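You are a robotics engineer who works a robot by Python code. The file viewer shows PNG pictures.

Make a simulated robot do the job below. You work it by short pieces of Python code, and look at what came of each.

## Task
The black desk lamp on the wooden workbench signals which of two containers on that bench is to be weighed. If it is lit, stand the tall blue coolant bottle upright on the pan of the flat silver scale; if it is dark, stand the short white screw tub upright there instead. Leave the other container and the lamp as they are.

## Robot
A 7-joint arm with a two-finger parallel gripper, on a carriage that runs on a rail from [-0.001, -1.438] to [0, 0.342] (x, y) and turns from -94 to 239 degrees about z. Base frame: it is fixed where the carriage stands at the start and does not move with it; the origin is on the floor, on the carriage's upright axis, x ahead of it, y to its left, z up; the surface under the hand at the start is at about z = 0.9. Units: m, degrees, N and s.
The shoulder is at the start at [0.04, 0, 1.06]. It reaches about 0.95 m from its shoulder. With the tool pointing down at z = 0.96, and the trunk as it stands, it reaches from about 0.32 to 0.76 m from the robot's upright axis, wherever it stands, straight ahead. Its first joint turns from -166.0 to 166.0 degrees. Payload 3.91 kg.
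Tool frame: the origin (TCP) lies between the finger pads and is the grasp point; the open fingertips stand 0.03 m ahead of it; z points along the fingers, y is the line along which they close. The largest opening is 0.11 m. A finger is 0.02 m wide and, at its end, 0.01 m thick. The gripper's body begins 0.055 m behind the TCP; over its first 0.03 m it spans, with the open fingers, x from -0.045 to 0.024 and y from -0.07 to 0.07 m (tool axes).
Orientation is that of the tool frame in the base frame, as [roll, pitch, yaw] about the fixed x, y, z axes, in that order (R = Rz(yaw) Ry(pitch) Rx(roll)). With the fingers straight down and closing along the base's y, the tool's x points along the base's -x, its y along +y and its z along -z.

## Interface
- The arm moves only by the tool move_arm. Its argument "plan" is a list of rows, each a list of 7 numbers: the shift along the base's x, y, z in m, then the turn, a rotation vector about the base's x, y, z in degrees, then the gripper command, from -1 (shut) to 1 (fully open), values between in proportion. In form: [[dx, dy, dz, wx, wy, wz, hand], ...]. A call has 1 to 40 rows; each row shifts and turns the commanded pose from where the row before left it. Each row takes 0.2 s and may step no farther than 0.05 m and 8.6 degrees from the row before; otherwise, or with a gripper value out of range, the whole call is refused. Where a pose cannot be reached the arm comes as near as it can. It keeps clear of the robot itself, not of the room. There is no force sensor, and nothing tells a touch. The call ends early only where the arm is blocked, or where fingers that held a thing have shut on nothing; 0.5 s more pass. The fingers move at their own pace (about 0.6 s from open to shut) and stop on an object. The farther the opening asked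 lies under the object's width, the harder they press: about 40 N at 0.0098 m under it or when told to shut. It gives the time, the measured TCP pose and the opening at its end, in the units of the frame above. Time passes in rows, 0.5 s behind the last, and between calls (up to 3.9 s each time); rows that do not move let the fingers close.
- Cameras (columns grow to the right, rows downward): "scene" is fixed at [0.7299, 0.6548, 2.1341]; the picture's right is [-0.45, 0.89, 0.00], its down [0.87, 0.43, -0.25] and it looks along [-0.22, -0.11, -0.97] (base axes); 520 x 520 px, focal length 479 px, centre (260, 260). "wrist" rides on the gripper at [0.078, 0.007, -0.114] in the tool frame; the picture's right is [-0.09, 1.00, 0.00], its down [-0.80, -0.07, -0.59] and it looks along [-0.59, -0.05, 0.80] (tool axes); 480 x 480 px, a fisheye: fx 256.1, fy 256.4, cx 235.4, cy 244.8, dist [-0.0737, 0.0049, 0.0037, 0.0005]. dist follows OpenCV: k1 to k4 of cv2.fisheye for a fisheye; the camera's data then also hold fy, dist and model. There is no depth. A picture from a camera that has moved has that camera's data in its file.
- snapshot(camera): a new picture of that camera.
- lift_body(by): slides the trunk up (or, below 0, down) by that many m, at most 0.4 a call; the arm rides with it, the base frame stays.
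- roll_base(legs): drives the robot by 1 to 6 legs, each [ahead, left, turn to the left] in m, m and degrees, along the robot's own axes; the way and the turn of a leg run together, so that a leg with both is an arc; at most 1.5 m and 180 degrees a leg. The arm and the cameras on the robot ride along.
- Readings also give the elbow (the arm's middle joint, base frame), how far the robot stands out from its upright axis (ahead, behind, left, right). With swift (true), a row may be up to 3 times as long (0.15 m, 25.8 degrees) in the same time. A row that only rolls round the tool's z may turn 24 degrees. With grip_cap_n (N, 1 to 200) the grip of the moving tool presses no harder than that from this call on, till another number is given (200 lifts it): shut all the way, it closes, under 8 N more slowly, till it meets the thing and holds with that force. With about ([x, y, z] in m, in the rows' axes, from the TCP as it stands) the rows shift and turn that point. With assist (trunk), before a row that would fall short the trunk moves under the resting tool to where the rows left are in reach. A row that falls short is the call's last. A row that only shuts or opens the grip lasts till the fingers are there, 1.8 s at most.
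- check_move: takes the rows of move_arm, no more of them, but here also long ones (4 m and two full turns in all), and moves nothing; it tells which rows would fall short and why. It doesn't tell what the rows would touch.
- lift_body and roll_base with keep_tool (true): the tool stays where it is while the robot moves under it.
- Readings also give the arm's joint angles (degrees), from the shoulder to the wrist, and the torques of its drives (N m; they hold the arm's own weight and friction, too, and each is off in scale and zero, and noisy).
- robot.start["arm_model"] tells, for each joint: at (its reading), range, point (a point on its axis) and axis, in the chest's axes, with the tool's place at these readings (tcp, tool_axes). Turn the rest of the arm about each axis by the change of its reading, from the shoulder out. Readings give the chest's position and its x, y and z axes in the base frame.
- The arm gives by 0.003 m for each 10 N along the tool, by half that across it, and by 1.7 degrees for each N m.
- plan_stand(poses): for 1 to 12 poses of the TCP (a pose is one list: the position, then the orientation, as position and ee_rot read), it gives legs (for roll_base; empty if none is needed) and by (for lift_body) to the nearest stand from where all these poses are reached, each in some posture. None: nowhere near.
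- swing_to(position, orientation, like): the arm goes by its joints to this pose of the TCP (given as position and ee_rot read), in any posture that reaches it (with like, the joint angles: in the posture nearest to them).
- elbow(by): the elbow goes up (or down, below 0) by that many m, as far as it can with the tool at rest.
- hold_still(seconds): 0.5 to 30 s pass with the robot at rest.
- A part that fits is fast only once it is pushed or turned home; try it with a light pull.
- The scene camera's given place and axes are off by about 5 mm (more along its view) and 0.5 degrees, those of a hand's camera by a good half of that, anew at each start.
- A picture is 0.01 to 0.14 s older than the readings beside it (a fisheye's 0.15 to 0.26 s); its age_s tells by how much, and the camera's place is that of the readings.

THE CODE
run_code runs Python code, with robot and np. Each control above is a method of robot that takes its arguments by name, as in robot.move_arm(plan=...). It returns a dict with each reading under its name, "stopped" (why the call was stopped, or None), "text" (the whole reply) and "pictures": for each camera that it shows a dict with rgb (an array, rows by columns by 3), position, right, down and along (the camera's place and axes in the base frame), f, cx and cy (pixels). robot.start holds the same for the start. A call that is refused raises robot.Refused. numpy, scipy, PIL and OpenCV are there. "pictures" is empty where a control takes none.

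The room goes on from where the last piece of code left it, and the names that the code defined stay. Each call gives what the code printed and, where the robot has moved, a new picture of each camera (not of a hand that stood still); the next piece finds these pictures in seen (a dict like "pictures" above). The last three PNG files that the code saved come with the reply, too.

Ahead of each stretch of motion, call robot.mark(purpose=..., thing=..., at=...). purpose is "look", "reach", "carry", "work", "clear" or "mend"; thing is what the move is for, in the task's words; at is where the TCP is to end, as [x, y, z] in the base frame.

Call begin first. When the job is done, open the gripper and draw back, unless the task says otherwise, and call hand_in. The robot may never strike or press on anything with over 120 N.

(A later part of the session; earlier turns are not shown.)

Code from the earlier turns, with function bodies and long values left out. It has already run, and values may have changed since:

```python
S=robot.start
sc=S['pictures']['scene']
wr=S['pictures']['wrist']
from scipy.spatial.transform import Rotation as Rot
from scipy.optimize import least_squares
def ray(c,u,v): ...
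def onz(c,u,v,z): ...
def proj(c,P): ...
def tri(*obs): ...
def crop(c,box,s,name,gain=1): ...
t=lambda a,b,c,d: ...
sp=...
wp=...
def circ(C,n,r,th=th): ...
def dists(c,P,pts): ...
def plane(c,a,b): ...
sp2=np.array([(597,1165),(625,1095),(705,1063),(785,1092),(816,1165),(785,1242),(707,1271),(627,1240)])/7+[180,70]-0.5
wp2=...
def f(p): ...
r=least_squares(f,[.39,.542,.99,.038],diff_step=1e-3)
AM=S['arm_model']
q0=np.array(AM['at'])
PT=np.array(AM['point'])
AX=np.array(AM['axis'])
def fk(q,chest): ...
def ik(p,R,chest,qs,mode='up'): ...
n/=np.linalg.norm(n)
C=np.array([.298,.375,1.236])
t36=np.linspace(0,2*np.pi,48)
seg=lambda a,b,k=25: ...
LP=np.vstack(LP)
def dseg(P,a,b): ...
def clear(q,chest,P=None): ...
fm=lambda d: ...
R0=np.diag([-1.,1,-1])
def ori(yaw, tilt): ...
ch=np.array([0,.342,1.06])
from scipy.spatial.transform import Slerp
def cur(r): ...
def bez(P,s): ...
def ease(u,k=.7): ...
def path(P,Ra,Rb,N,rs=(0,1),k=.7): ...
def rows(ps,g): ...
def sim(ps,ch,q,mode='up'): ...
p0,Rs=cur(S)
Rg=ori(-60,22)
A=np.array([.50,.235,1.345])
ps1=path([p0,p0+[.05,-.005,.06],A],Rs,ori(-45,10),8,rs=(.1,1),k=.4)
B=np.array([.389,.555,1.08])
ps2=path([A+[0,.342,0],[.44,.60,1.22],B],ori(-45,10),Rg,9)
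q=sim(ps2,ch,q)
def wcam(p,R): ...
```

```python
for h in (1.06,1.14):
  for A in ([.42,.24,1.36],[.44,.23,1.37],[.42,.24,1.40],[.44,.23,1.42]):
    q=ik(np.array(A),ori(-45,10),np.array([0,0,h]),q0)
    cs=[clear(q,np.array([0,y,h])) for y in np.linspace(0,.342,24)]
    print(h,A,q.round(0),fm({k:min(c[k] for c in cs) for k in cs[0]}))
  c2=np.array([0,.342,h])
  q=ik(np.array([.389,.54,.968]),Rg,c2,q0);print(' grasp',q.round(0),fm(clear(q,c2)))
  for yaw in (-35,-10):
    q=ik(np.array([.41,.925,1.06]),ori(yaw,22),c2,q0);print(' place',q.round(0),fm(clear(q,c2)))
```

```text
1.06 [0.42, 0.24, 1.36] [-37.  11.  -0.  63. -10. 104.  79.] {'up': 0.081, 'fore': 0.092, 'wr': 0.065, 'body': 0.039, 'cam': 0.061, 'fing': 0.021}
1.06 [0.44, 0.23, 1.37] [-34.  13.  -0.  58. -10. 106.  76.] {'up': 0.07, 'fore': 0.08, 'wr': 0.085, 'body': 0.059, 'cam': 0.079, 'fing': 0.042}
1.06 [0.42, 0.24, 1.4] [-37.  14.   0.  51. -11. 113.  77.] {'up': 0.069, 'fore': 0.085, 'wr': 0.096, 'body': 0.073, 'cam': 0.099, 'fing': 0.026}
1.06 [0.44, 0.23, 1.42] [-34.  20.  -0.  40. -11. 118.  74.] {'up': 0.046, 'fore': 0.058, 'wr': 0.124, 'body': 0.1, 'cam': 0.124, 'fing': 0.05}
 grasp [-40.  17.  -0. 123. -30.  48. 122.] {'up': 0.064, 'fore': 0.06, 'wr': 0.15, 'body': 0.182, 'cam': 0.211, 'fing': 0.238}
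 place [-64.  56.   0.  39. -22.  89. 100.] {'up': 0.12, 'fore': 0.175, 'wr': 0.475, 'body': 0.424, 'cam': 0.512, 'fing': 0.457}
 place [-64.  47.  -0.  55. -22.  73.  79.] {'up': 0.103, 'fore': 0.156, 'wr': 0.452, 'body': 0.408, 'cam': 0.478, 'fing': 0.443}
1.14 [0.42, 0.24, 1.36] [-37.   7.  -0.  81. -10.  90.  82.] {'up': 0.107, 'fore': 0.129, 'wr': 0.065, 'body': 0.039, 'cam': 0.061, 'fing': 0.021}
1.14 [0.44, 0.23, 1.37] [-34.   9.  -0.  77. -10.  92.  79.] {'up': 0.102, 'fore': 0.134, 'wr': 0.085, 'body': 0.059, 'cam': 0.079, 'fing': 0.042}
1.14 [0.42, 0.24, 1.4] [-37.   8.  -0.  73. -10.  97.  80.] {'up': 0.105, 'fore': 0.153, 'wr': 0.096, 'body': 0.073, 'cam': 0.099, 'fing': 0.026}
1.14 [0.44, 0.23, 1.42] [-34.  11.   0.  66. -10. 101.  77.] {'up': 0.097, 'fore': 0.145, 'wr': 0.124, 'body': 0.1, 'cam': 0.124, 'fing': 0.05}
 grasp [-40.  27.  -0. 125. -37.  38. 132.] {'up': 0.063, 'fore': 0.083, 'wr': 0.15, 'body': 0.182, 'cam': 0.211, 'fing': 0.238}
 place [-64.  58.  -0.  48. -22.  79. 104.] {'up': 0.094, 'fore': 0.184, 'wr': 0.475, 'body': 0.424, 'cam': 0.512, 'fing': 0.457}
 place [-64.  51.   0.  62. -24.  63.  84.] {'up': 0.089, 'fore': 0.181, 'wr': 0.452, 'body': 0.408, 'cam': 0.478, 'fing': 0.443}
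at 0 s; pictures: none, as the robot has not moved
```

```python
A=np.array([.48,.235,1.35]);RA=ori(-40,10)
q=ik(A,RA,np.array([0,0,1.14]),q0)
cs=[clear(q,np.array([0,y,1.14])) for y in np.linspace(0,.345,24)]
m={k:min(c[k] for c in cs) for k in cs[0]};print(fm(m));assert min(m.values())>.06
robot.mark(purpose='reach',thing='short white screw tub',at=[.389,.54,.968])
r=robot.lift_body(by=0.08);print(r['text'])
p,R=cur(r)
r=robot.move_arm(plan=rows(path([p,A],R,RA,6,k=.3),1.0));print(r['text'])
q=np.array(r['joint angles']);c0=np.array(r['chest position'])
cs=[clear(q,c0+[0,y,0]) for y in np.linspace(0,.345,24)]
m={k:min(c[k] for c in cs) for k in cs[0]};print(fm(m))
r1=r
```

```text
{'up': 0.089, 'fore': 0.116, 'wr': 0.103, 'body': 0.077, 'cam': 0.083, 'fing': 0.083}
clock: 1.5
position: [0.4151, 0.2206, 1.2892]
ee_rot: [179.9, 0.0, -180.0]
opening: 0.1101
joint angles: [-31.1, 5.6, -0.8, 93.4, 0.1, 81.1, 30.3]
joint torques: [2.09, -14.33, -1.57, -8.99, -0.02, 0.22, 0.16]
elbow: [0.1035, 0.0387, 1.5183]
trunk travel left (down, up): [-0.585, 0.005]
robot x, y, heading: [0.002, -0.001, 0.1]
stands out: [0.469, 0.209, 0.552, 1.648]
chest position: [0.0007, 0.0001, 1.1389]
chest axes: [[1.0, 0.0, 0.0], [0.0, 1.0, 0.0], [0.0, 0.0, 1.0]]
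clock: 3.2
position: [0.4817, 0.2333, 1.3505]
ee_rot: [-179.9, 10.3, 140.0]
opening: 0.1101
joint angles: [-35.0, 14.3, -4.1, 73.1, -8.7, 89.5, 70.9]
joint torques: [2.09, -16.7, -1.93, -8.6, -0.25, -0.04, 0.06]
elbow: [0.1472, 0.0706, 1.4949]
joints allow a turn about the tool's z of: [100.0, -250.0]
trunk travel left (down, up): [-0.585, 0.005]
robot x, y, heading: [0.002, -0.001, 0.1]
stands out: [0.535, 0.209, 0.552, 1.648]
chest position: [0.0005, -0.0, 1.1389]
chest axes: [[1.0, 0.0, 0.0001], [0.0, 1.0, 0.0001], [-0.0001, -0.0001, 1.0]]
{'up': 0.089, 'fore': 0.115, 'wr': 0.106, 'body': 0.079, 'cam': 0.085, 'fing': 0.086}
at 3 s; pictures: scene, wrist
```

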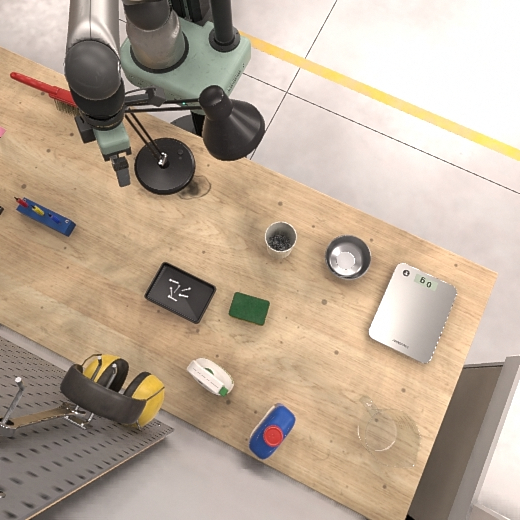

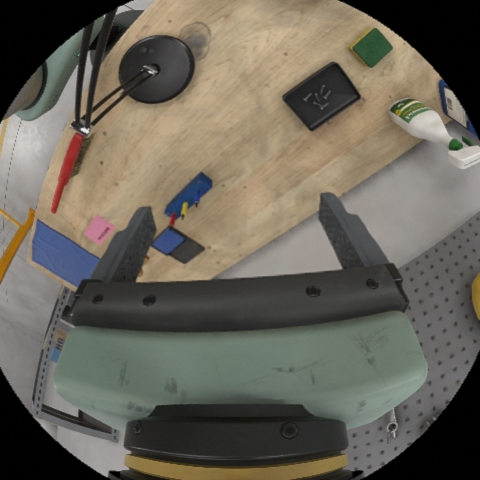

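```python
w1=seen['wrist'];s1=seen['scene']
r=robot.roll_base(legs=[[0,0.341,0]]);print(r['text'],r['stopped'])
r2=r
p,R=cur(r);ch=np.array(r['chest position']);q=np.array(r['joint angles'])
B=np.array([.392,.553,1.09])
ps2=path([p,[.43,.59,1.22],B],R,Rg,9)
sim(ps2,ch,q,'near');
print(robot.check_move(plan=rows(ps2,1))['text'])
```

```text
clock: 5.2
position: [0.482, 0.5691, 1.3504]
ee_rot: [-179.7, 10.4, 140.1]
opening: 0.1101
joint angles: [-35.0, 14.3, -4.0, 73.1, -8.7, 89.5, 70.8]
joint torques: [2.68, -16.89, -2.3, -9.2, -0.3, 0.12, 0.09]
elbow: [0.1474, 0.4069, 1.4982]
trunk travel left (down, up): [-0.584, 0.006]
robot x, y, heading: [0.0059, 0.3358, 0.1]
stands out: [0.535, 0.209, 0.33, 1.983]
chest position: [0.0002, 0.3353, 1.1392]
chest axes: [[1.0, -0.0015, 0.0], [0.0015, 1.0, -0.0011], [0.0, 0.0011, 1.0]] None
[0.482 0.569 1.35 ] [-35.  14.  -4.  73.  -9.  89.  71.] {'up': 0.089, 'fore': 0.141, 'wr': 0.23, 'body': 0.174, 'cam': 0.268, 'fing': 0.14}
[0.476 0.571 1.335] [-36.  13.  -4.  77. -10.  87.  73.] {'up': 0.092, 'fore': 0.144, 'wr': 0.219, 'body': 0.168, 'cam': 0.259, 'fing': 0.132}
[0.466 0.574 1.31 ] [-37.  12.  -4.  83. -11.  83.  78.] {'up': 0.095, 'fore': 0.146, 'wr': 0.201, 'body': 0.151, 'cam': 0.246, 'fing': 0.121}
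[0.454 0.576 1.277] [-39.  11.  -4.  89. -13.  78.  84.] {'up': 0.099, 'fore': 0.147, 'wr': 0.18, 'body': 0.127, 'cam': 0.23, 'fing': 0.11}
[0.44  0.576 1.24 ] [-41.  11.  -3.  96. -15.  73.  90.] {'up': 0.101, 'fore': 0.144, 'wr': 0.159, 'body': 0.103, 'cam': 0.211, 'fing': 0.105}
[0.427 0.574 1.201] [-42.  11.  -3. 103. -18.  68.  97.] {'up': 0.101, 'fore': 0.141, 'wr': 0.141, 'body': 0.085, 'cam': 0.193, 'fing': 0.104}
[0.415 0.569 1.163] [-44.  12.  -4. 108. -20.  64. 104.] {'up': 0.1, 'fore': 0.138, 'wr': 0.129, 'body': 0.076, 'cam': 0.179, 'fing': 0.107}
[0.404 0.563 1.13 ] [-45.  13.  -4. 113. -22.  60. 110.] {'up': 0.098, 'fore': 0.132, 'wr': 0.124, 'body': 0.077, 'cam': 0.171, 'fing': 0.117}
[0.396 0.557 1.105] [-46.  14.  -5. 116. -24.  56. 115.] {'up': 0.096, 'fore': 0.121, 'wr': 0.123, 'body': 0.085, 'cam': 0.168, 'fing': 0.13}
[0.392 0.553 1.09 ] [-47.  15.  -5. 118. -25.  55. 118.] {'up': 0.095, 'fore': 0.114, 'wr': 0.124, 'body': 0.092, 'cam': 0.167, 'fing': 0.139}
max step 0.041265152043091294 3.4548631480053786
every row is in reach
at 5 s; pictures: scene, wrist
```

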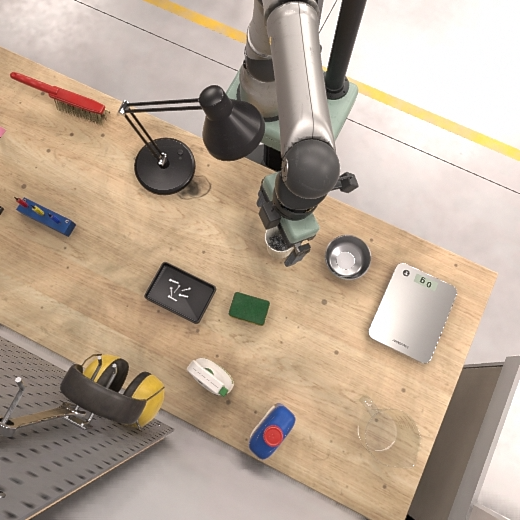

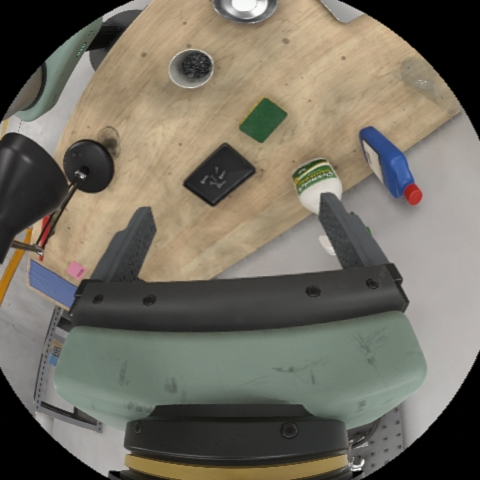

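```python
w2=seen['wrist'];s2=seen['scene']
B=np.array([.391,.551,1.085])
ps2=path([p,[.43,.59,1.22],B],R,Rg,9)
r=robot.move_arm(plan=rows(ps2,1.0));print(r['text'],r['stopped'])
r3=r
print(fm(clear(np.array(r['joint angles']),np.array(r['chest position']))))
w3=robot.snapshot(camera='wrist')['pictures']['wrist']
crop(w3,(0,0,480,480),3,'a.png')
crop(w3,(0,330,170,480),7,'b.png')
```

```text
clock: 7.4
position: [0.3915, 0.5489, 1.0844]
ee_rot: [-179.9, 21.6, 120.0]
opening: 0.1101
joint angles: [-45.8, 15.1, -4.5, 118.7, -25.2, 53.6, 117.7]
joint torques: [1.74, -14.69, -1.79, -7.4, -0.22, 0.22, 0.07]
elbow: [0.1388, 0.4262, 1.4945]
joints allow a turn about the tool's z of: [60.0, -300.0]
trunk travel left (down, up): [-0.584, 0.006]
robot x, y, heading: [0.0059, 0.3358, 0.1]
stands out: [0.458, 0.209, 0.347, 1.983]
chest position: [0.0006, 0.3354, 1.1385]
chest axes: [[1.0, -0.0015, 0.0001], [0.0015, 1.0, 0.0], [-0.0001, 0.0, 1.0]] None
{'up': 0.093, 'fore': 0.11, 'wr': 0.123, 'body': 0.093, 'cam': 0.166, 'fing': 0.143}
at 7 s; pictures: scene, wrist, a.png, b.png
```

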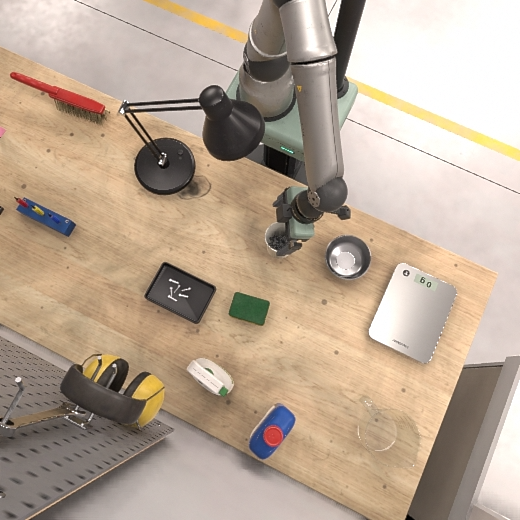

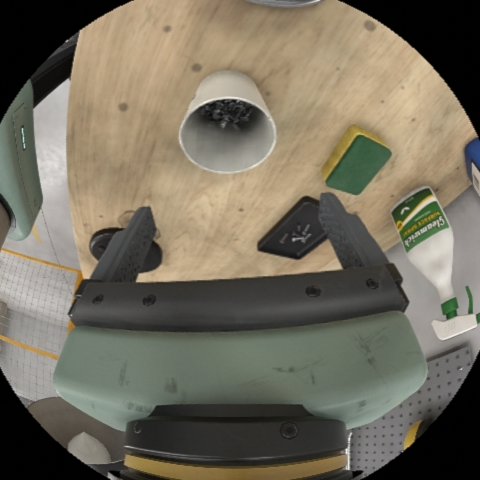

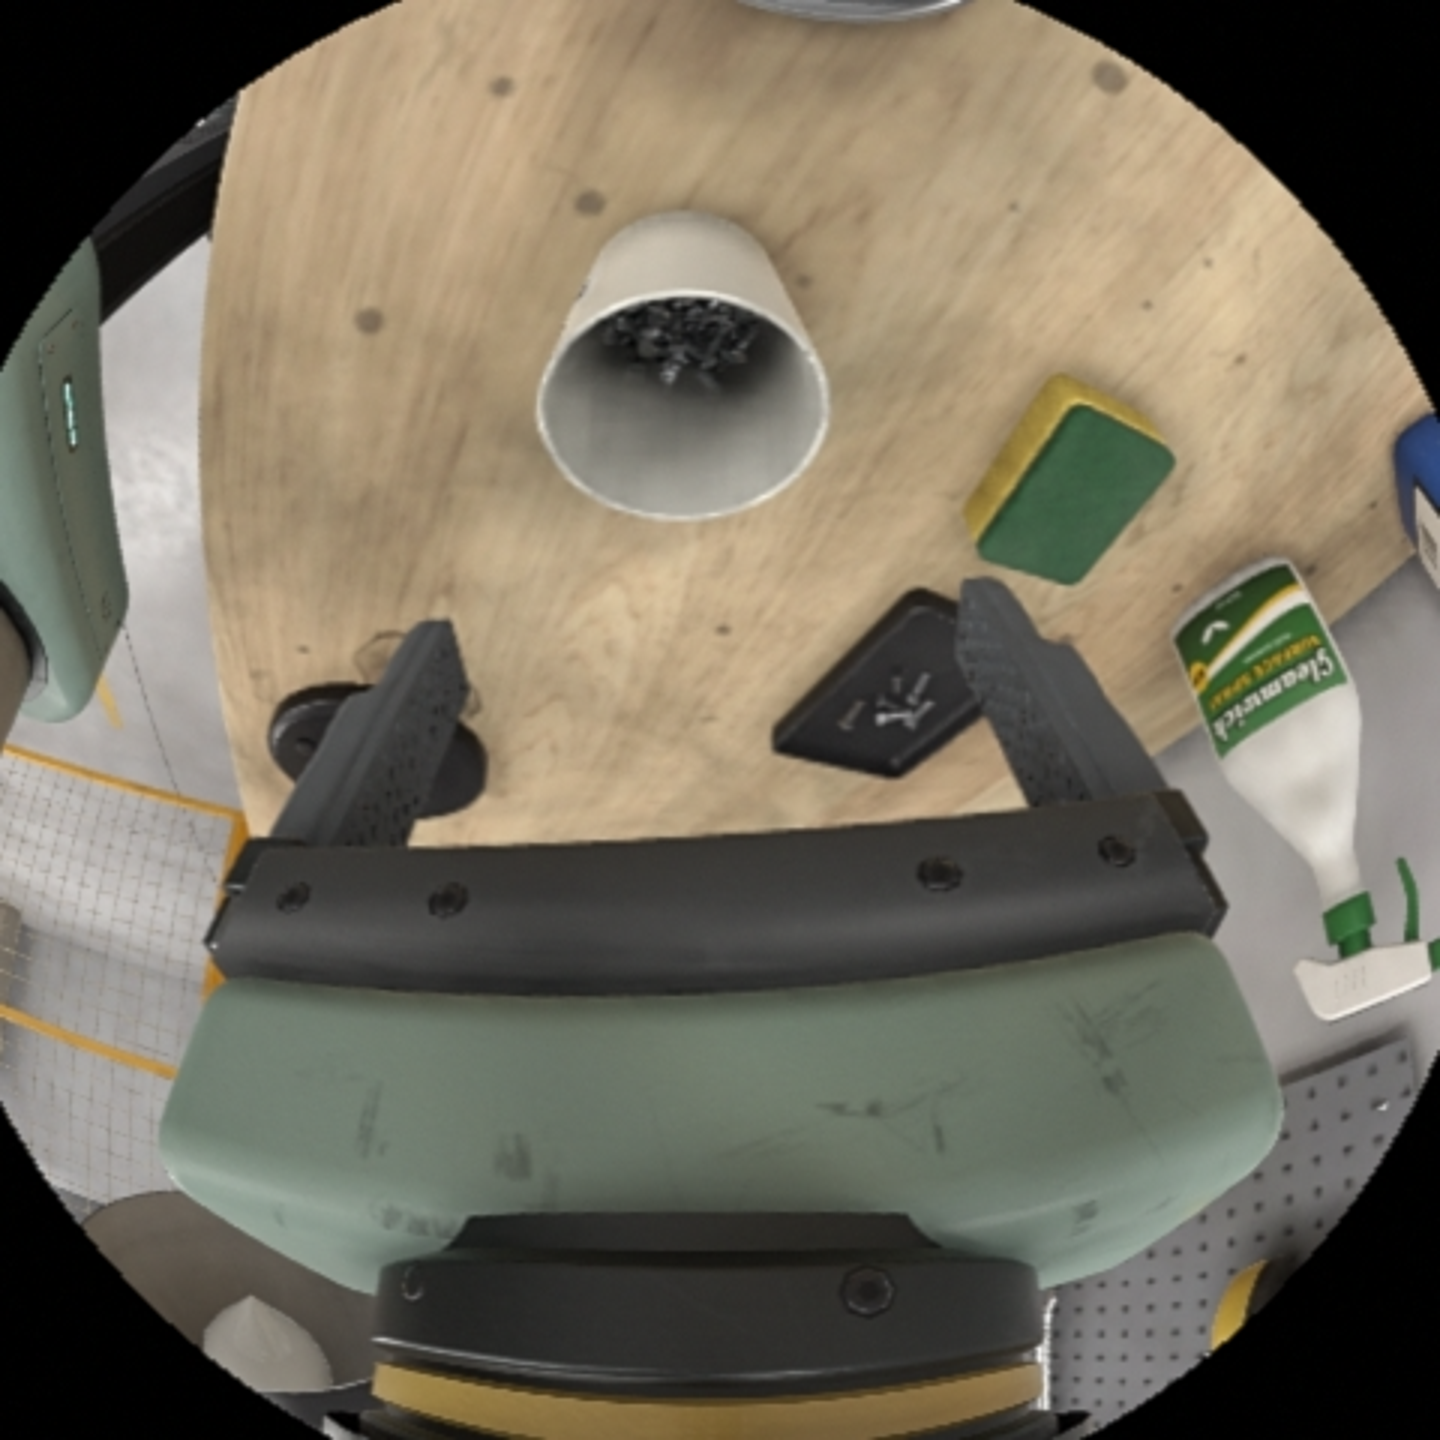

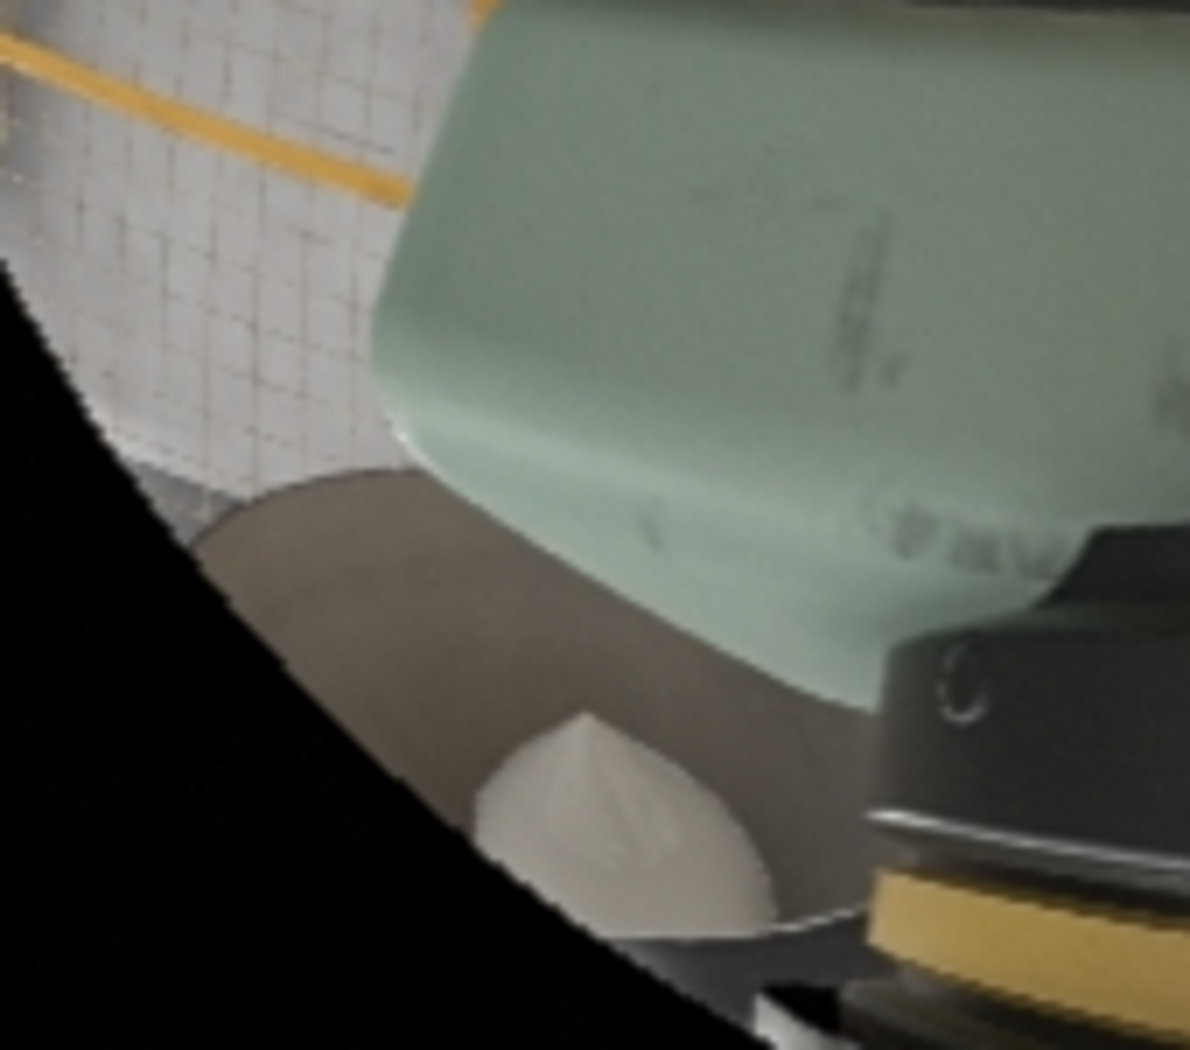

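```python
wp3=np.array([(538,415),(552,365),(600,315),(685,290),(770,312),(815,360),(829,410),(810,465),(760,505),(685,521),(610,507),(560,470)])/3-0.5
def f(p):
    P=circ(p[:3],np.array([0,0,1.]),p[3]);return np.r_[dists(sc,P,sp2),dists(wr,P,wp2),dists(w3,P,wp3)]
rr=least_squares(f,[.39,.542,.99,.038],diff_step=1e-3);print('rim',rr.x,rr.cost)
for z in (.985,.99,.995,1.0):
    P=np.array([onz(w3,*u,z) for u in wp3]);g=least_squares(lambda c:np.hypot(P[:,0]-c[0],P[:,1]-c[1])-c[2],[.39,.54,.04]);print(z,g.x,g.cost)
h=lambda c,u,v:(c,u/3-.5,v/3-.5)
print(tri(h(sc,840,610),h(wr,1144,204),h(w3,369,321)), tri(h(wr,1144,204),h(w3,369,321)))
print(tri(h(sc,973,906),h(wr,1339,510),h(w3,1110,77)), tri(h(wr,1339,510),h(w3,1110,77)))
print(tri(h(sc,611,756),h(wr,965,509),h(w3,723,629)), tri(h(wr,965,509),h(w3,723,629)))
print(tri(h(sc,940,679),h(wr,1230,319),h(w3,589,203)), tri(h(wr,1230,319),h(w3,589,203)))
print('bottom',onz(*h(w3,685,212),.9))
p,R=cur(r3)
print('fingertips',proj(w3,p+R@[0,.055,.03])*3,proj(w3,p+R@[0,-.055,.03])*3)
crop(w2,(150,0,400,120),7,'a.png')
```

```text
rim [0.3896 0.5446 0.9882 0.0393] 13.41661321382128
0.985 [0.3905 0.543  0.04  ] 6.486278362324269e-07
0.99 [0.389  0.5461 0.0389] 6.123381182637041e-07
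0.995 [0.3876 0.5491 0.0377] 5.770930093329237e-07
1.0 [0.3862 0.5522 0.0366] 5.42892509442372e-07
(array([0.2778, 0.4915, 0.8993]), [0.0052, 0.0027, 0.0035]) (array([0.279 , 0.4943, 0.8969]), [0.0009, 0.0009])
(array([0.4718, 0.7112, 0.9009]), [0.0022, 0.0029, 0.0019]) (array([0.475 , 0.7146, 0.8957]), [0.0007, 0.0007])
(array([0.4922, 0.3677, 0.8976]), [0.0034, 0.0024, 0.0027]) (array([0.4938, 0.3691, 0.8957]), [0.0015, 0.0015])
(array([0.3307, 0.5779, 0.9122]), [0.0369, 0.0243, 0.0149]) (array([0.3454, 0.5662, 0.8969]), [0.001, 0.001])
bottom [0.3762 0.5758 0.9   ]
fingertips [[956.4473 612.3303]] [[462.5359 649.0814]]
at 7 s; pictures: a.png
```

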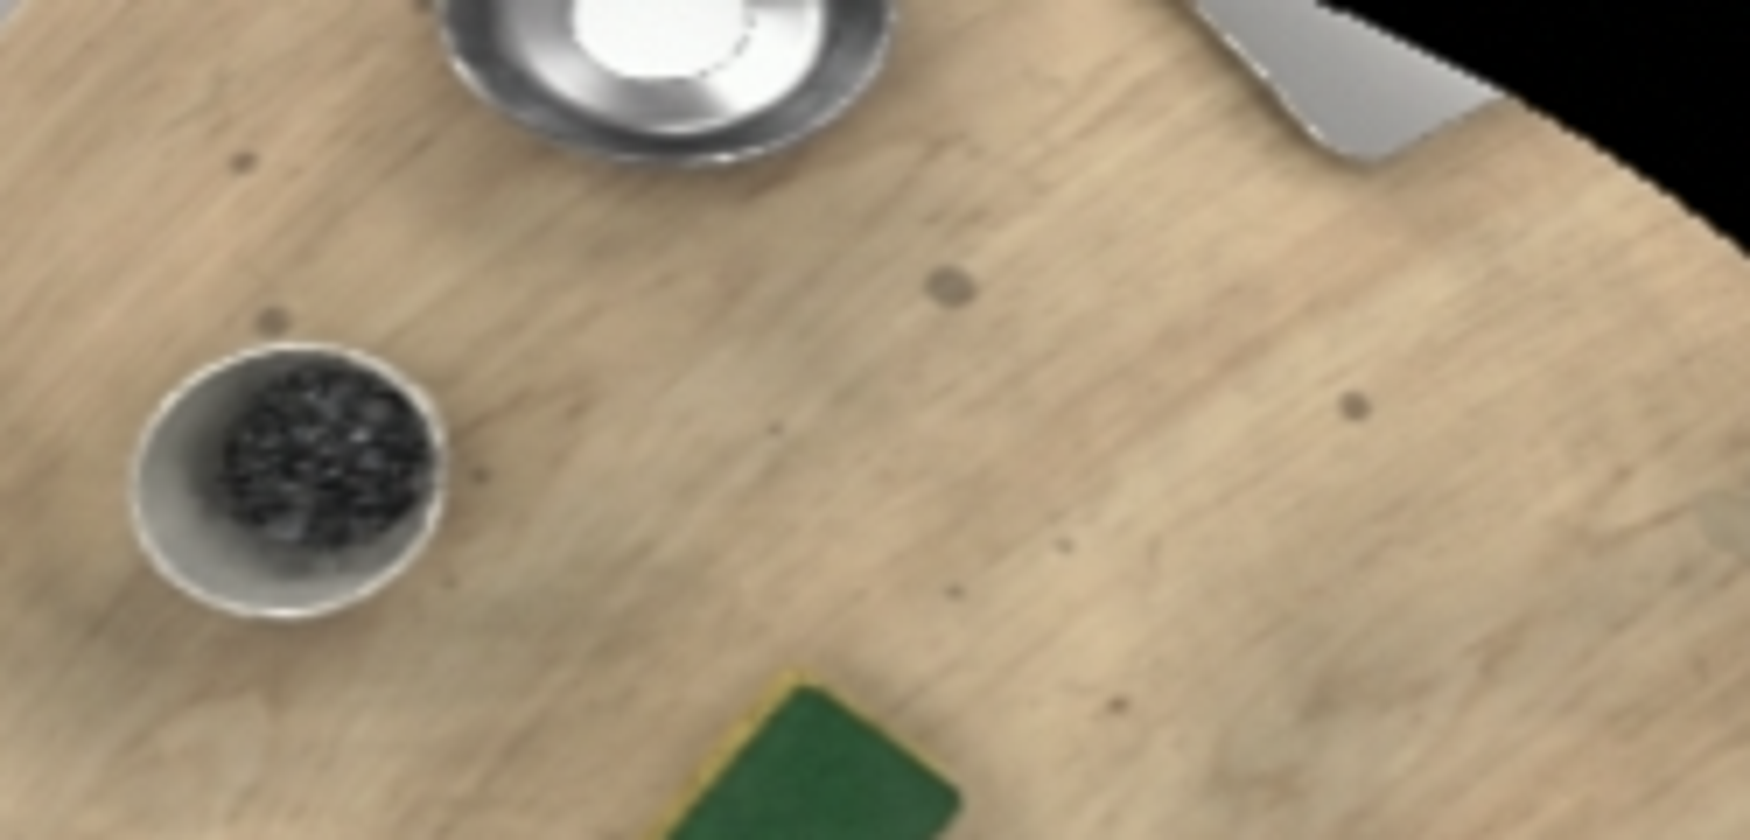

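```python
G=np.array([.3923,.5405,.964])
robot.mark(purpose='reach',thing='short white screw tub',at=G.tolist())
ps3=path([B,[.392,.542,1.03],G],Rg,Rg,6)
pl=rows(ps3,1.0)+[[0,0,0,0,0,0,-1]]
r=robot.move_arm(plan=pl,grip_cap_n=20);print(r['text'],r['stopped'])
r4=r
print(fm(clear(np.array(r['joint angles']),np.array(r['chest position']))))
w4=robot.snapshot(camera='wrist')['pictures']['wrist']
crop(w4,(0,0,480,480),3,'a.png')
```

```text
clock: 10.7
position: [0.3937, 0.5378, 0.9631]
ee_rot: [179.7, 21.7, 120.1]
opening: 0.0787
joint angles: [-47.3, 28.4, -7.6, 124.0, -31.4, 35.9, 127.3]
joint torques: [1.48, -17.79, -2.72, -5.3, -0.32, 0.21, 0.12]
elbow: [0.1896, 0.4884, 1.4553]
joints allow a turn about the tool's z of: [130.0, -330.0]
trunk travel left (down, up): [-0.584, 0.006]
robot x, y, heading: [0.0059, 0.3358, 0.1]
stands out: [0.445, 0.209, 0.336, 1.983]
chest position: [0.0008, 0.3354, 1.1385]
chest axes: [[1.0, -0.0015, 0.0], [0.0015, 1.0, 0.0], [0.0, 0.0, 1.0]] None
{'up': 0.066, 'fore': 0.086, 'wr': 0.152, 'body': 0.185, 'cam': 0.213, 'fing': 0.242}
at 11 s; pictures: scene, wrist, a.png
```

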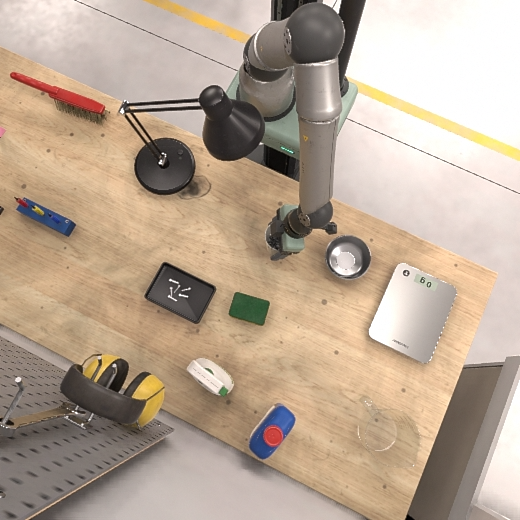

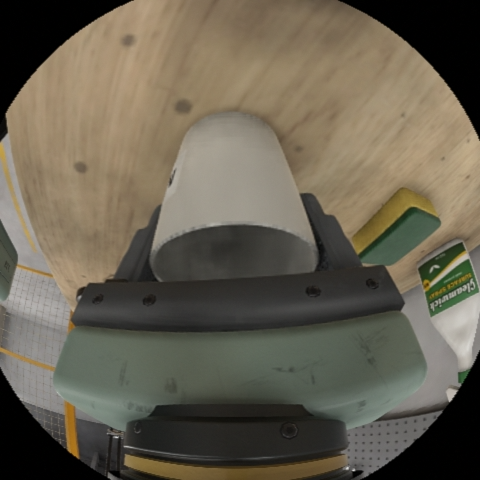

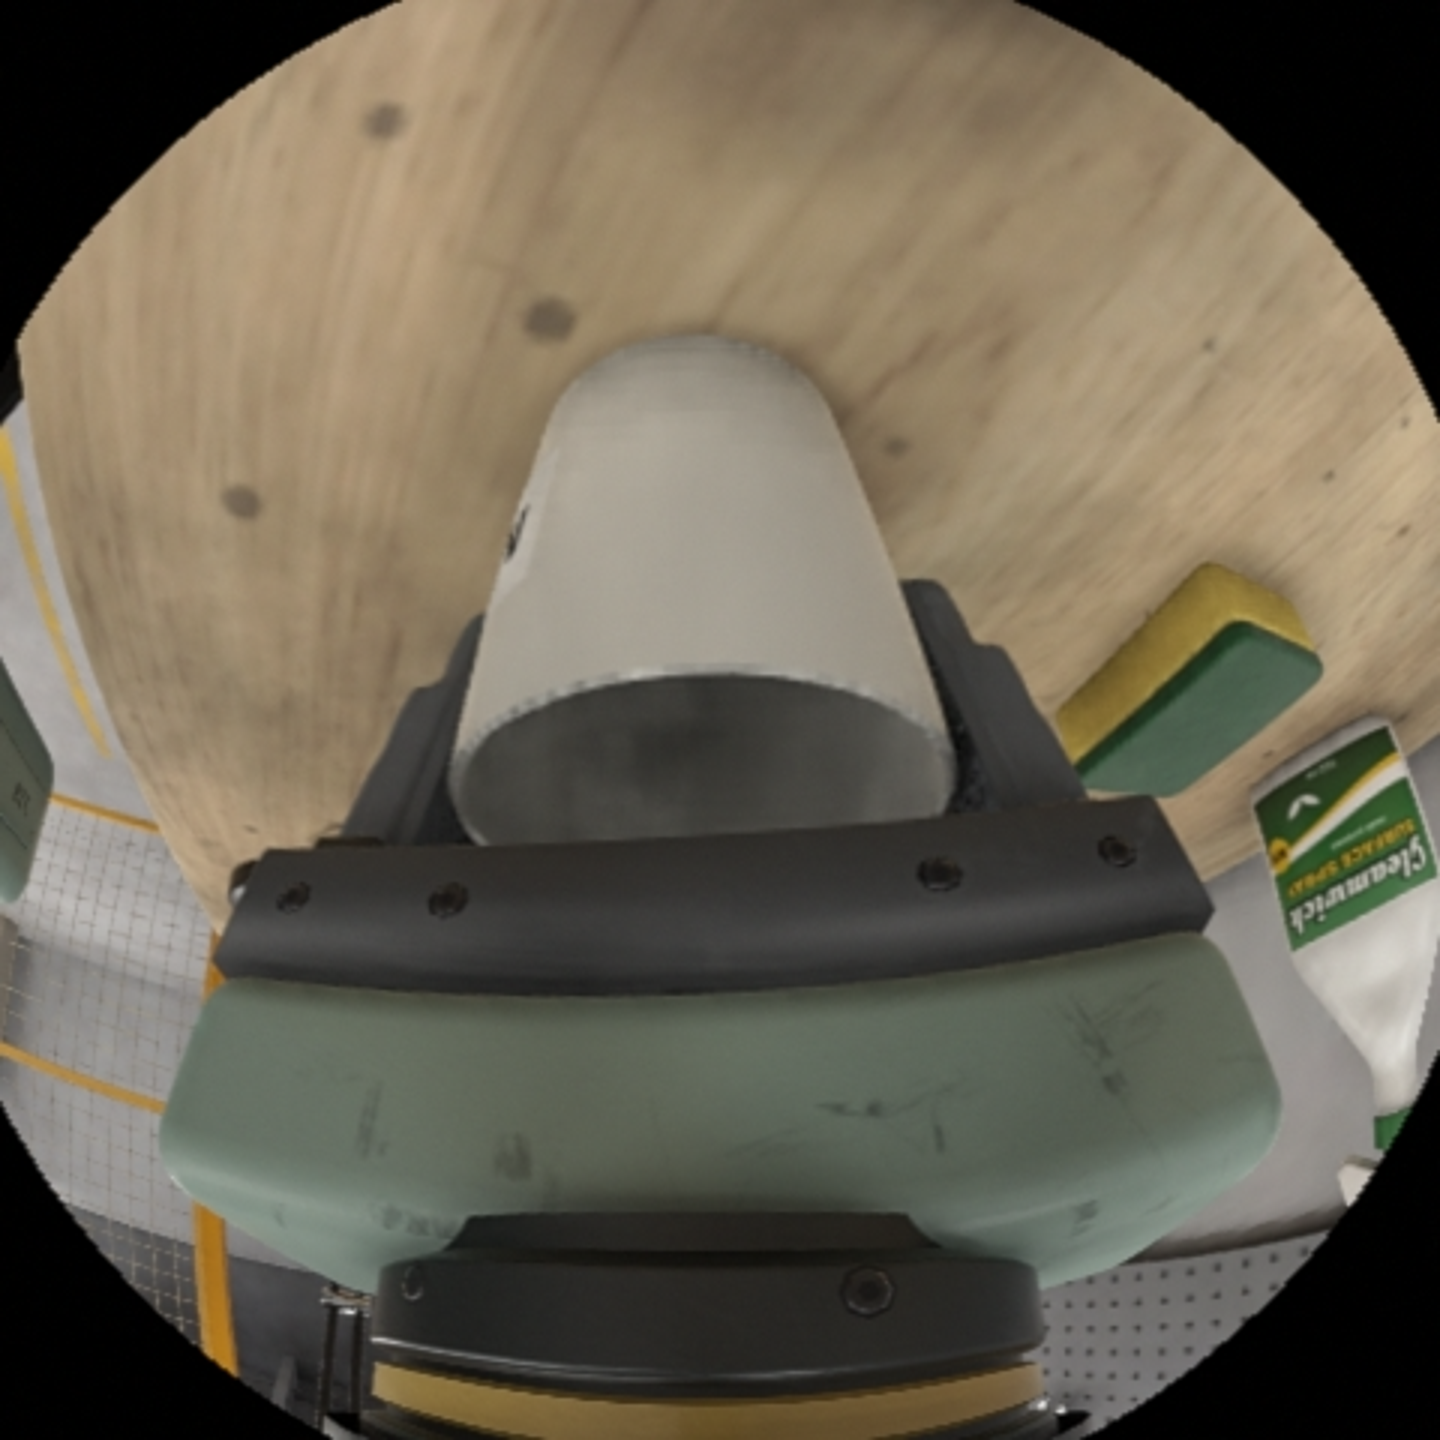

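```python
H=np.array([.413,.925,1.025]);Rp=ori(-20,22)
ps4=path([G,G+[0,0,.16],[.42,.68,1.14],[.413,.925,1.13],H],Rg,Rp,19,rs=(.15,.85))
sim(ps4,ch,np.array(r4['joint angles']),'near')
print(robot.check_move(plan=rows(ps4,-1)+[[0,0,-.045,0,0,0,-1]])['text'])
bs=np.array([(450,345),(490,245),(585,207),(690,245),(728,345),(690,440),(595,480),(495,445)])/6+[250,200]-.5
bw=np.array([(440,20),(470,85),(560,145),(690,167),(800,140),(870,80),(895,20)])/7+[150,0]-.5
def f(p):
    P=circ(p[:3],np.array([0,0,1.]),p[3]);return np.r_[dists(sc,P,bs),dists(w2,P,bw)]
rr=least_squares(f,[.348,.716,.95,.06],diff_step=1e-3);print('bowl',rr.x,rr.cost)
```

```text
[0.392 0.54  0.964] [-48.  29.  -8. 124. -31.  36. 128.] {'up': 0.067, 'fore': 0.088, 'wr': 0.153, 'body': 0.185, 'cam': 0.214, 'fing': 0.242}
[0.392 0.541 0.977] [-47.  27.  -7. 124. -31.  38. 126.] {'up': 0.07, 'fore': 0.088, 'wr': 0.147, 'body': 0.174, 'cam': 0.206, 'fing': 0.23}
[0.393 0.543 0.996] [-47.  25.  -7. 123. -30.  41. 125.] {'up': 0.074, 'fore': 0.09, 'wr': 0.141, 'body': 0.158, 'cam': 0.196, 'fing': 0.214}
[0.394 0.548 1.017] [-47.  22.  -6. 122. -28.  44. 123.] {'up': 0.079, 'fore': 0.095, 'wr': 0.139, 'body': 0.143, 'cam': 0.189, 'fing': 0.197}
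[0.395 0.557 1.039] [-47.  21.  -5. 120. -27.  48. 122.] {'up': 0.083, 'fore': 0.104, 'wr': 0.142, 'body': 0.13, 'cam': 0.187, 'fing': 0.183}
[0.397 0.572 1.061] [-47.  19.  -4. 117. -26.  51. 119.] {'up': 0.086, 'fore': 0.117, 'wr': 0.149, 'body': 0.123, 'cam': 0.191, 'fing': 0.173}
[0.4   0.593 1.079] [-48.  19.  -3. 114. -26.  54. 116.] {'up': 0.088, 'fore': 0.134, 'wr': 0.162, 'body': 0.125, 'cam': 0.203, 'fing': 0.171}
[0.402 0.621 1.095] [-49.  20.  -2. 110. -26.  56. 113.] {'up': 0.088, 'fore': 0.152, 'wr': 0.183, 'body': 0.139, 'cam': 0.224, 'fing': 0.18}
[0.405 0.655 1.106] [-50.  22.  -0. 105. -26.  59. 111.] {'up': 0.086, 'fore': 0.159, 'wr': 0.21, 'body': 0.162, 'cam': 0.252, 'fing': 0.2}
[0.408 0.693 1.113] [-52.  24.   1.  99. -26.  61. 108.] {'up': 0.083, 'fore': 0.163, 'wr': 0.244, 'body': 0.193, 'cam': 0.285, 'fing': 0.228}
[0.41  0.734 1.116] [-53.  28.   3.  92. -26.  64. 106.] {'up': 0.079, 'fore': 0.166, 'wr': 0.281, 'body': 0.229, 'cam': 0.321, 'fing': 0.262}
[0.412 0.775 1.114] [-55.  33.   4.  85. -27.  66. 104.] {'up': 0.076, 'fore': 0.167, 'wr': 0.32, 'body': 0.266, 'cam': 0.357, 'fing': 0.298}
[0.413 0.814 1.109] [-56.  37.   5.  78. -27.  67. 102.] {'up': 0.074, 'fore': 0.163, 'wr': 0.356, 'body': 0.302, 'cam': 0.391, 'fing': 0.335}
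[0.413 0.849 1.1  ] [-58.  42.   6.  72. -28.  68.  99.] {'up': 0.073, 'fore': 0.16, 'wr': 0.389, 'body': 0.335, 'cam': 0.421, 'fing': 0.368}
[0.414 0.877 1.088] [-59.  46.   7.  66. -29.  69.  97.] {'up': 0.074, 'fore': 0.16, 'wr': 0.416, 'body': 0.363, 'cam': 0.446, 'fing': 0.396}
[0.413 0.899 1.074] [-59.  49.   7.  62. -29.  69.  95.] {'up': 0.076, 'fore': 0.162, 'wr': 0.436, 'body': 0.385, 'cam': 0.465, 'fing': 0.419}
[0.413 0.913 1.06 ] [-60.  53.   7.  58. -29.  70.  95.] {'up': 0.079, 'fore': 0.164, 'wr': 0.452, 'body': 0.402, 'cam': 0.481, 'fing': 0.437}
[0.413 0.921 1.046] [-61.  55.   7.  56. -30.  70.  95.] {'up': 0.081, 'fore': 0.166, 'wr': 0.461, 'body': 0.414, 'cam': 0.491, 'fing': 0.449}
[0.413 0.924 1.034] [-61.  56.   7.  56. -30.  69.  95.] {'up': 0.082, 'fore': 0.167, 'wr': 0.466, 'body': 0.42, 'cam': 0.496, 'fing': 0.457}
[0.413 0.925 1.025] [-61.  57.   7.  56. -30.  68.  96.] {'up': 0.083, 'fore': 0.167, 'wr': 0.467, 'body': 0.423, 'cam': 0.498, 'fing': 0.46}
max step 0.04132078760205267 4.057234498989847
every row is in reach
bowl [0.3574 0.7182 0.9864 0.0547] 27.887566156522425
at 11 s; pictures: scene, wrist
```

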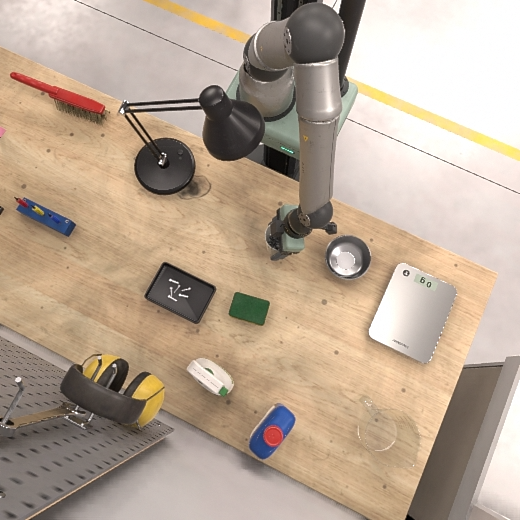

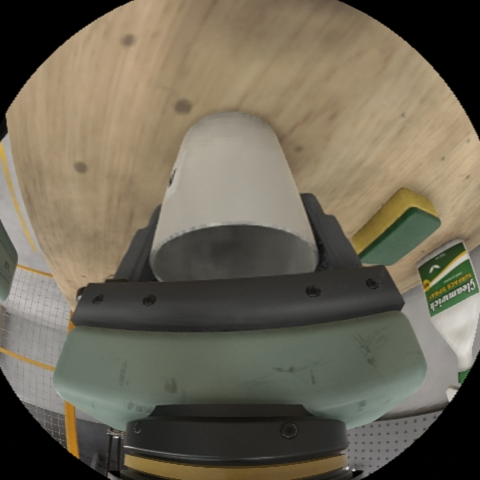

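```python
robot.mark(purpose='carry',thing='short white screw tub',at=[.413,.925,.983])
r=robot.move_arm(plan=rows(ps4,-1));print(r['text'],r['stopped'])
r5=r
w5=robot.snapshot(camera='wrist')['pictures']['wrist']
crop(w5,(0,0,480,480),3,'a.png')
```

```text
clock: 15.0
position: [0.413, 0.921, 1.0252]
ee_rot: [-179.9, 21.9, 160.0]
opening: 0.079
joint angles: [-61.4, 56.4, 5.7, 56.3, -28.8, 68.0, 95.6]
joint torques: [2.36, -28.68, -1.61, -9.1, -0.49, 0.22, 0.09]
elbow: [0.1978, 0.6331, 1.3175]
joints allow a turn about the tool's z of: [100.0, -280.0]
trunk travel left (down, up): [-0.584, 0.006]
robot x, y, heading: [0.0059, 0.3358, 0.1]
stands out: [0.447, 0.209, 0.666, 1.983]
chest position: [0.0008, 0.3354, 1.1385]
chest axes: [[1.0, -0.0015, 0.0], [0.0015, 1.0, 0.0], [0.0, 0.0, 1.0]] None
at 15 s; pictures: scene, wrist, a.png
```

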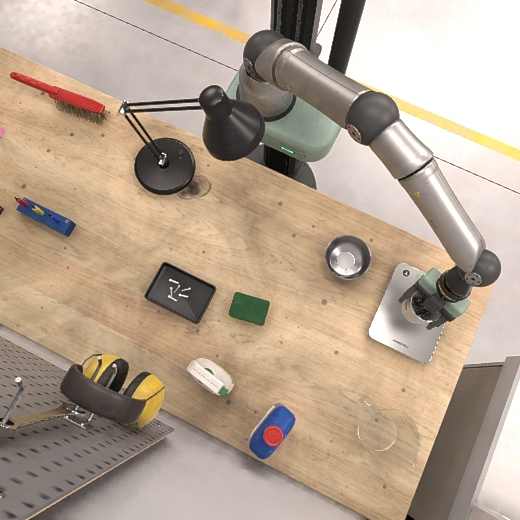

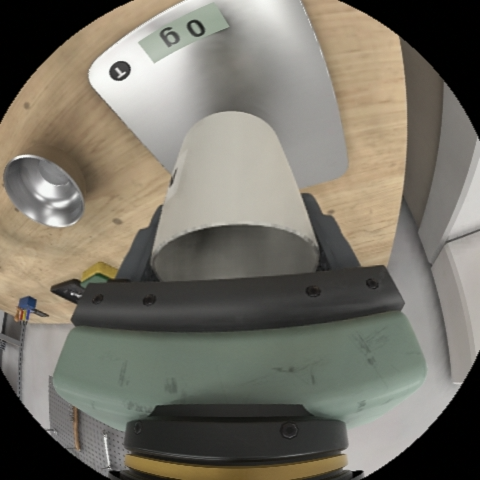

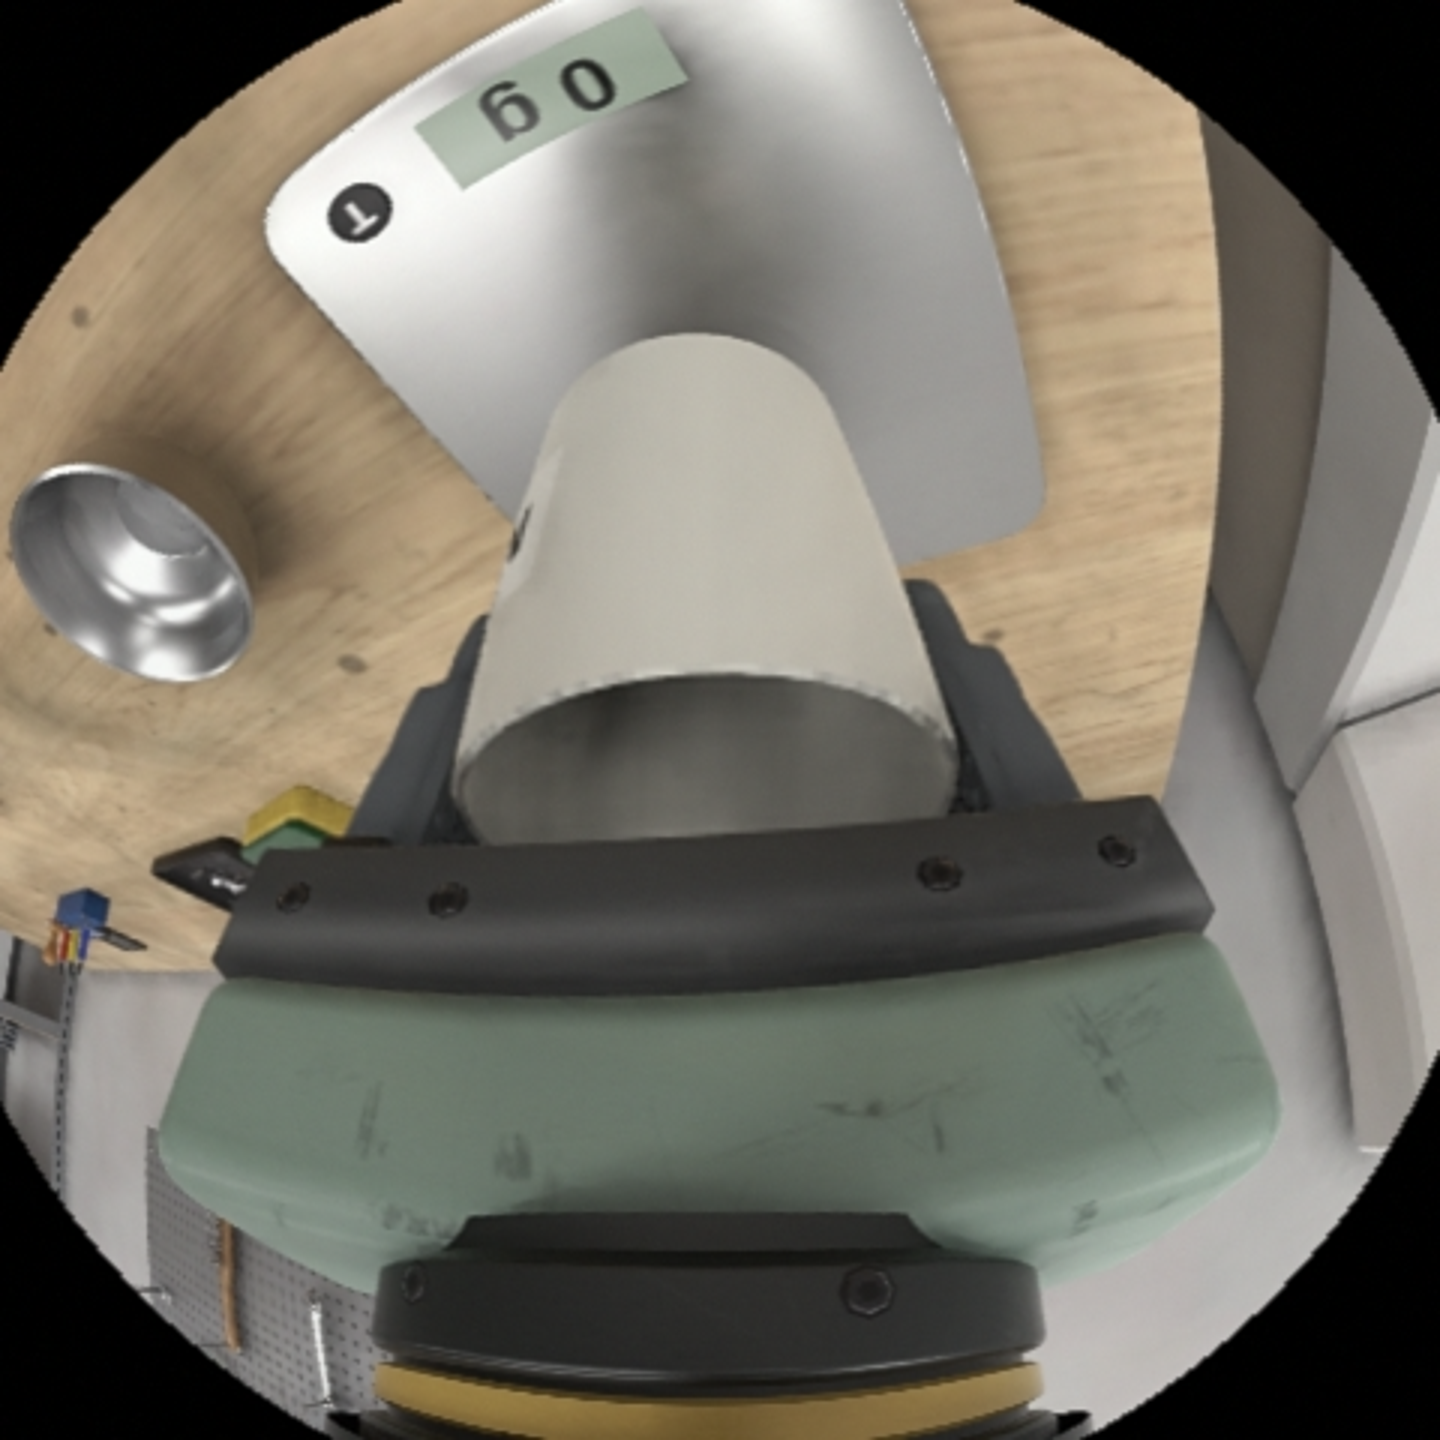

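```python
for a,b in (((1114,720),(81,316)),((973,906),(351,663)),((1211,1170),(993,635))):
    print('bench',tri(h(sc,*a),h(w5,*b)),onz(*h(w5,*b),.898)-onz(*h(sc,*a),.898))
g=lambda u,v:(sc,u/6+250-.5,v/6+200-.5)
for a,b in (((937,438),(360,212)),((1073,508),(587,85)),((997,441),(414,126)),((981,489),(463,190)),((1113,547),(689,79)),((1130,497),(644,7))):
    print('pan',tri(g(*a),h(w5,*b)))
for z in (.91,.915,.92,.925):
    L=np.array([onz(*h(w5,*u),z) for u in ((300,287),(400,398),(490,500))]);Rr=np.array([onz(*h(w5,*u),z) for u in ((957,130),(1003,280),(1037,440))])
    Ls=np.array([onz(*g(*u),z) for u in ((860,428),(790,590),(730,735))]);Rs_=np.array([onz(*g(*u),z) for u in ((1225,610),(1165,755),(1105,905))])
    print(z,L[:,1],Rr[:,1],'w',Rr[:,1].mean()-L[:,1].mean(),'scene',Ls[:,1],Rs_[:,1],Rs_[:,1].mean()-Ls[:,1].mean())
print('bench near tub',tri(h(w3,589,203),h(w4,549,319),h(wr,1230,319)),tri(h(w3,369,321),h(w4,241,501),h(wr,1144,204)),tri(h(w3,502,86),h(w4,385,120),h(sc,940,679)))
```

```text
bench (array([0.2608, 0.7547, 0.893 ]), [0.0039, 0.0039]) [ 0.0072  0.0079 -0.    ]
bench (array([0.4718, 0.7131, 0.8973]), [0.0038, 0.0038]) [ 0.0048  0.0062 -0.    ]
bench (array([0.5831, 0.9818, 0.902 ]), [0.0027, 0.0027]) [ 0.0075  0.0047 -0.    ]
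pan (array([0.3118, 0.8718, 0.9146]), [0.0049, 0.0049])
pan (array([0.3148, 0.9367, 0.9184]), [0.005, 0.005])
pan (array([0.2999, 0.8963, 0.9112]), [0.0047, 0.0047])
pan (array([0.3243, 0.8976, 0.9164]), [0.0046, 0.0046])
pan (array([0.3243, 0.9572, 0.9253]), [0.0047, 0.0047])
pan (array([0.3012, 0.9567, 0.923 ]), [0.0058, 0.0058])
0.91 [0.8431 0.8431 0.8425] [1.0162 1.0157 1.0151] w 0.172733048999697 scene [0.8385 0.8391 0.8406] [1.0102 1.0095 1.0096] 0.17034865615071326
0.915 [0.8464 0.8464 0.8458] [1.0149 1.0144 1.0139] w 0.16819222226468933 scene [0.8378 0.8383 0.8398] [1.0087 1.008  1.0081] 0.16965284430466
0.92 [0.8497 0.8497 0.8491] [1.0136 1.0132 1.0127] w 0.16365139552968133 scene [0.837  0.8376 0.8391] [1.0073 1.0066 1.0067] 0.16895703245860705
0.925 [0.853  0.853  0.8524] [1.0124 1.0119 1.0114] w 0.15911056879467356 scene [0.8363 0.8368 0.8383] [1.0058 1.0051 1.0052] 0.16826122061255389
bench near tub (array([0.3455, 0.5661, 0.8971]), [0.0011, 0.0003, 0.0009]) (array([0.279 , 0.494 , 0.8978]), [0.0009, 0.0007, 0.001]) (array([0.2956, 0.6003, 0.8931]), [0.0029, 0.002, 0.0049])
at 15 s; pictures: none, as the robot has not moved
```

```python
robot.mark(purpose='carry',thing='short white screw tub',at=[.416,.925,.9785])
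D=np.array([.003,.004,-.0467])
pl=[[*(D*f),0,0,0,-1] for f in (.2,.3,.25,.14,.07,.04)]
r=robot.move_arm(plan=[[float(x) for x in a] for a in pl]);print(r['text'],r['stopped'])
r6=r
w6=robot.snapshot(camera='wrist')['pictures']['wrist']
crop(w6,(0,0,480,480),3,'a.png')
```

```text
clock: 16.4
position: [0.4153, 0.9255, 0.9828]
ee_rot: [179.7, 21.8, 160.0]
opening: 0.079
joint angles: [-61.7, 60.3, 5.0, 55.6, -29.0, 64.7, 96.8]
joint torques: [1.78, -23.81, -1.37, -7.02, -0.02, -0.3, 0.16]
elbow: [0.2041, 0.6394, 1.2966]
joints allow a turn about the tool's z of: [100.0, -280.0]
trunk travel left (down, up): [-0.584, 0.006]
robot x, y, heading: [0.0059, 0.3358, 0.1]
stands out: [0.45, 0.209, 0.669, 1.983]
chest position: [-0.0003, 0.3342, 1.139]
chest axes: [[1.0, -0.0016, 0.0003], [0.0016, 1.0, 0.0005], [-0.0003, -0.0005, 1.0]] None
at 16 s; pictures: scene, wrist, a.png
```

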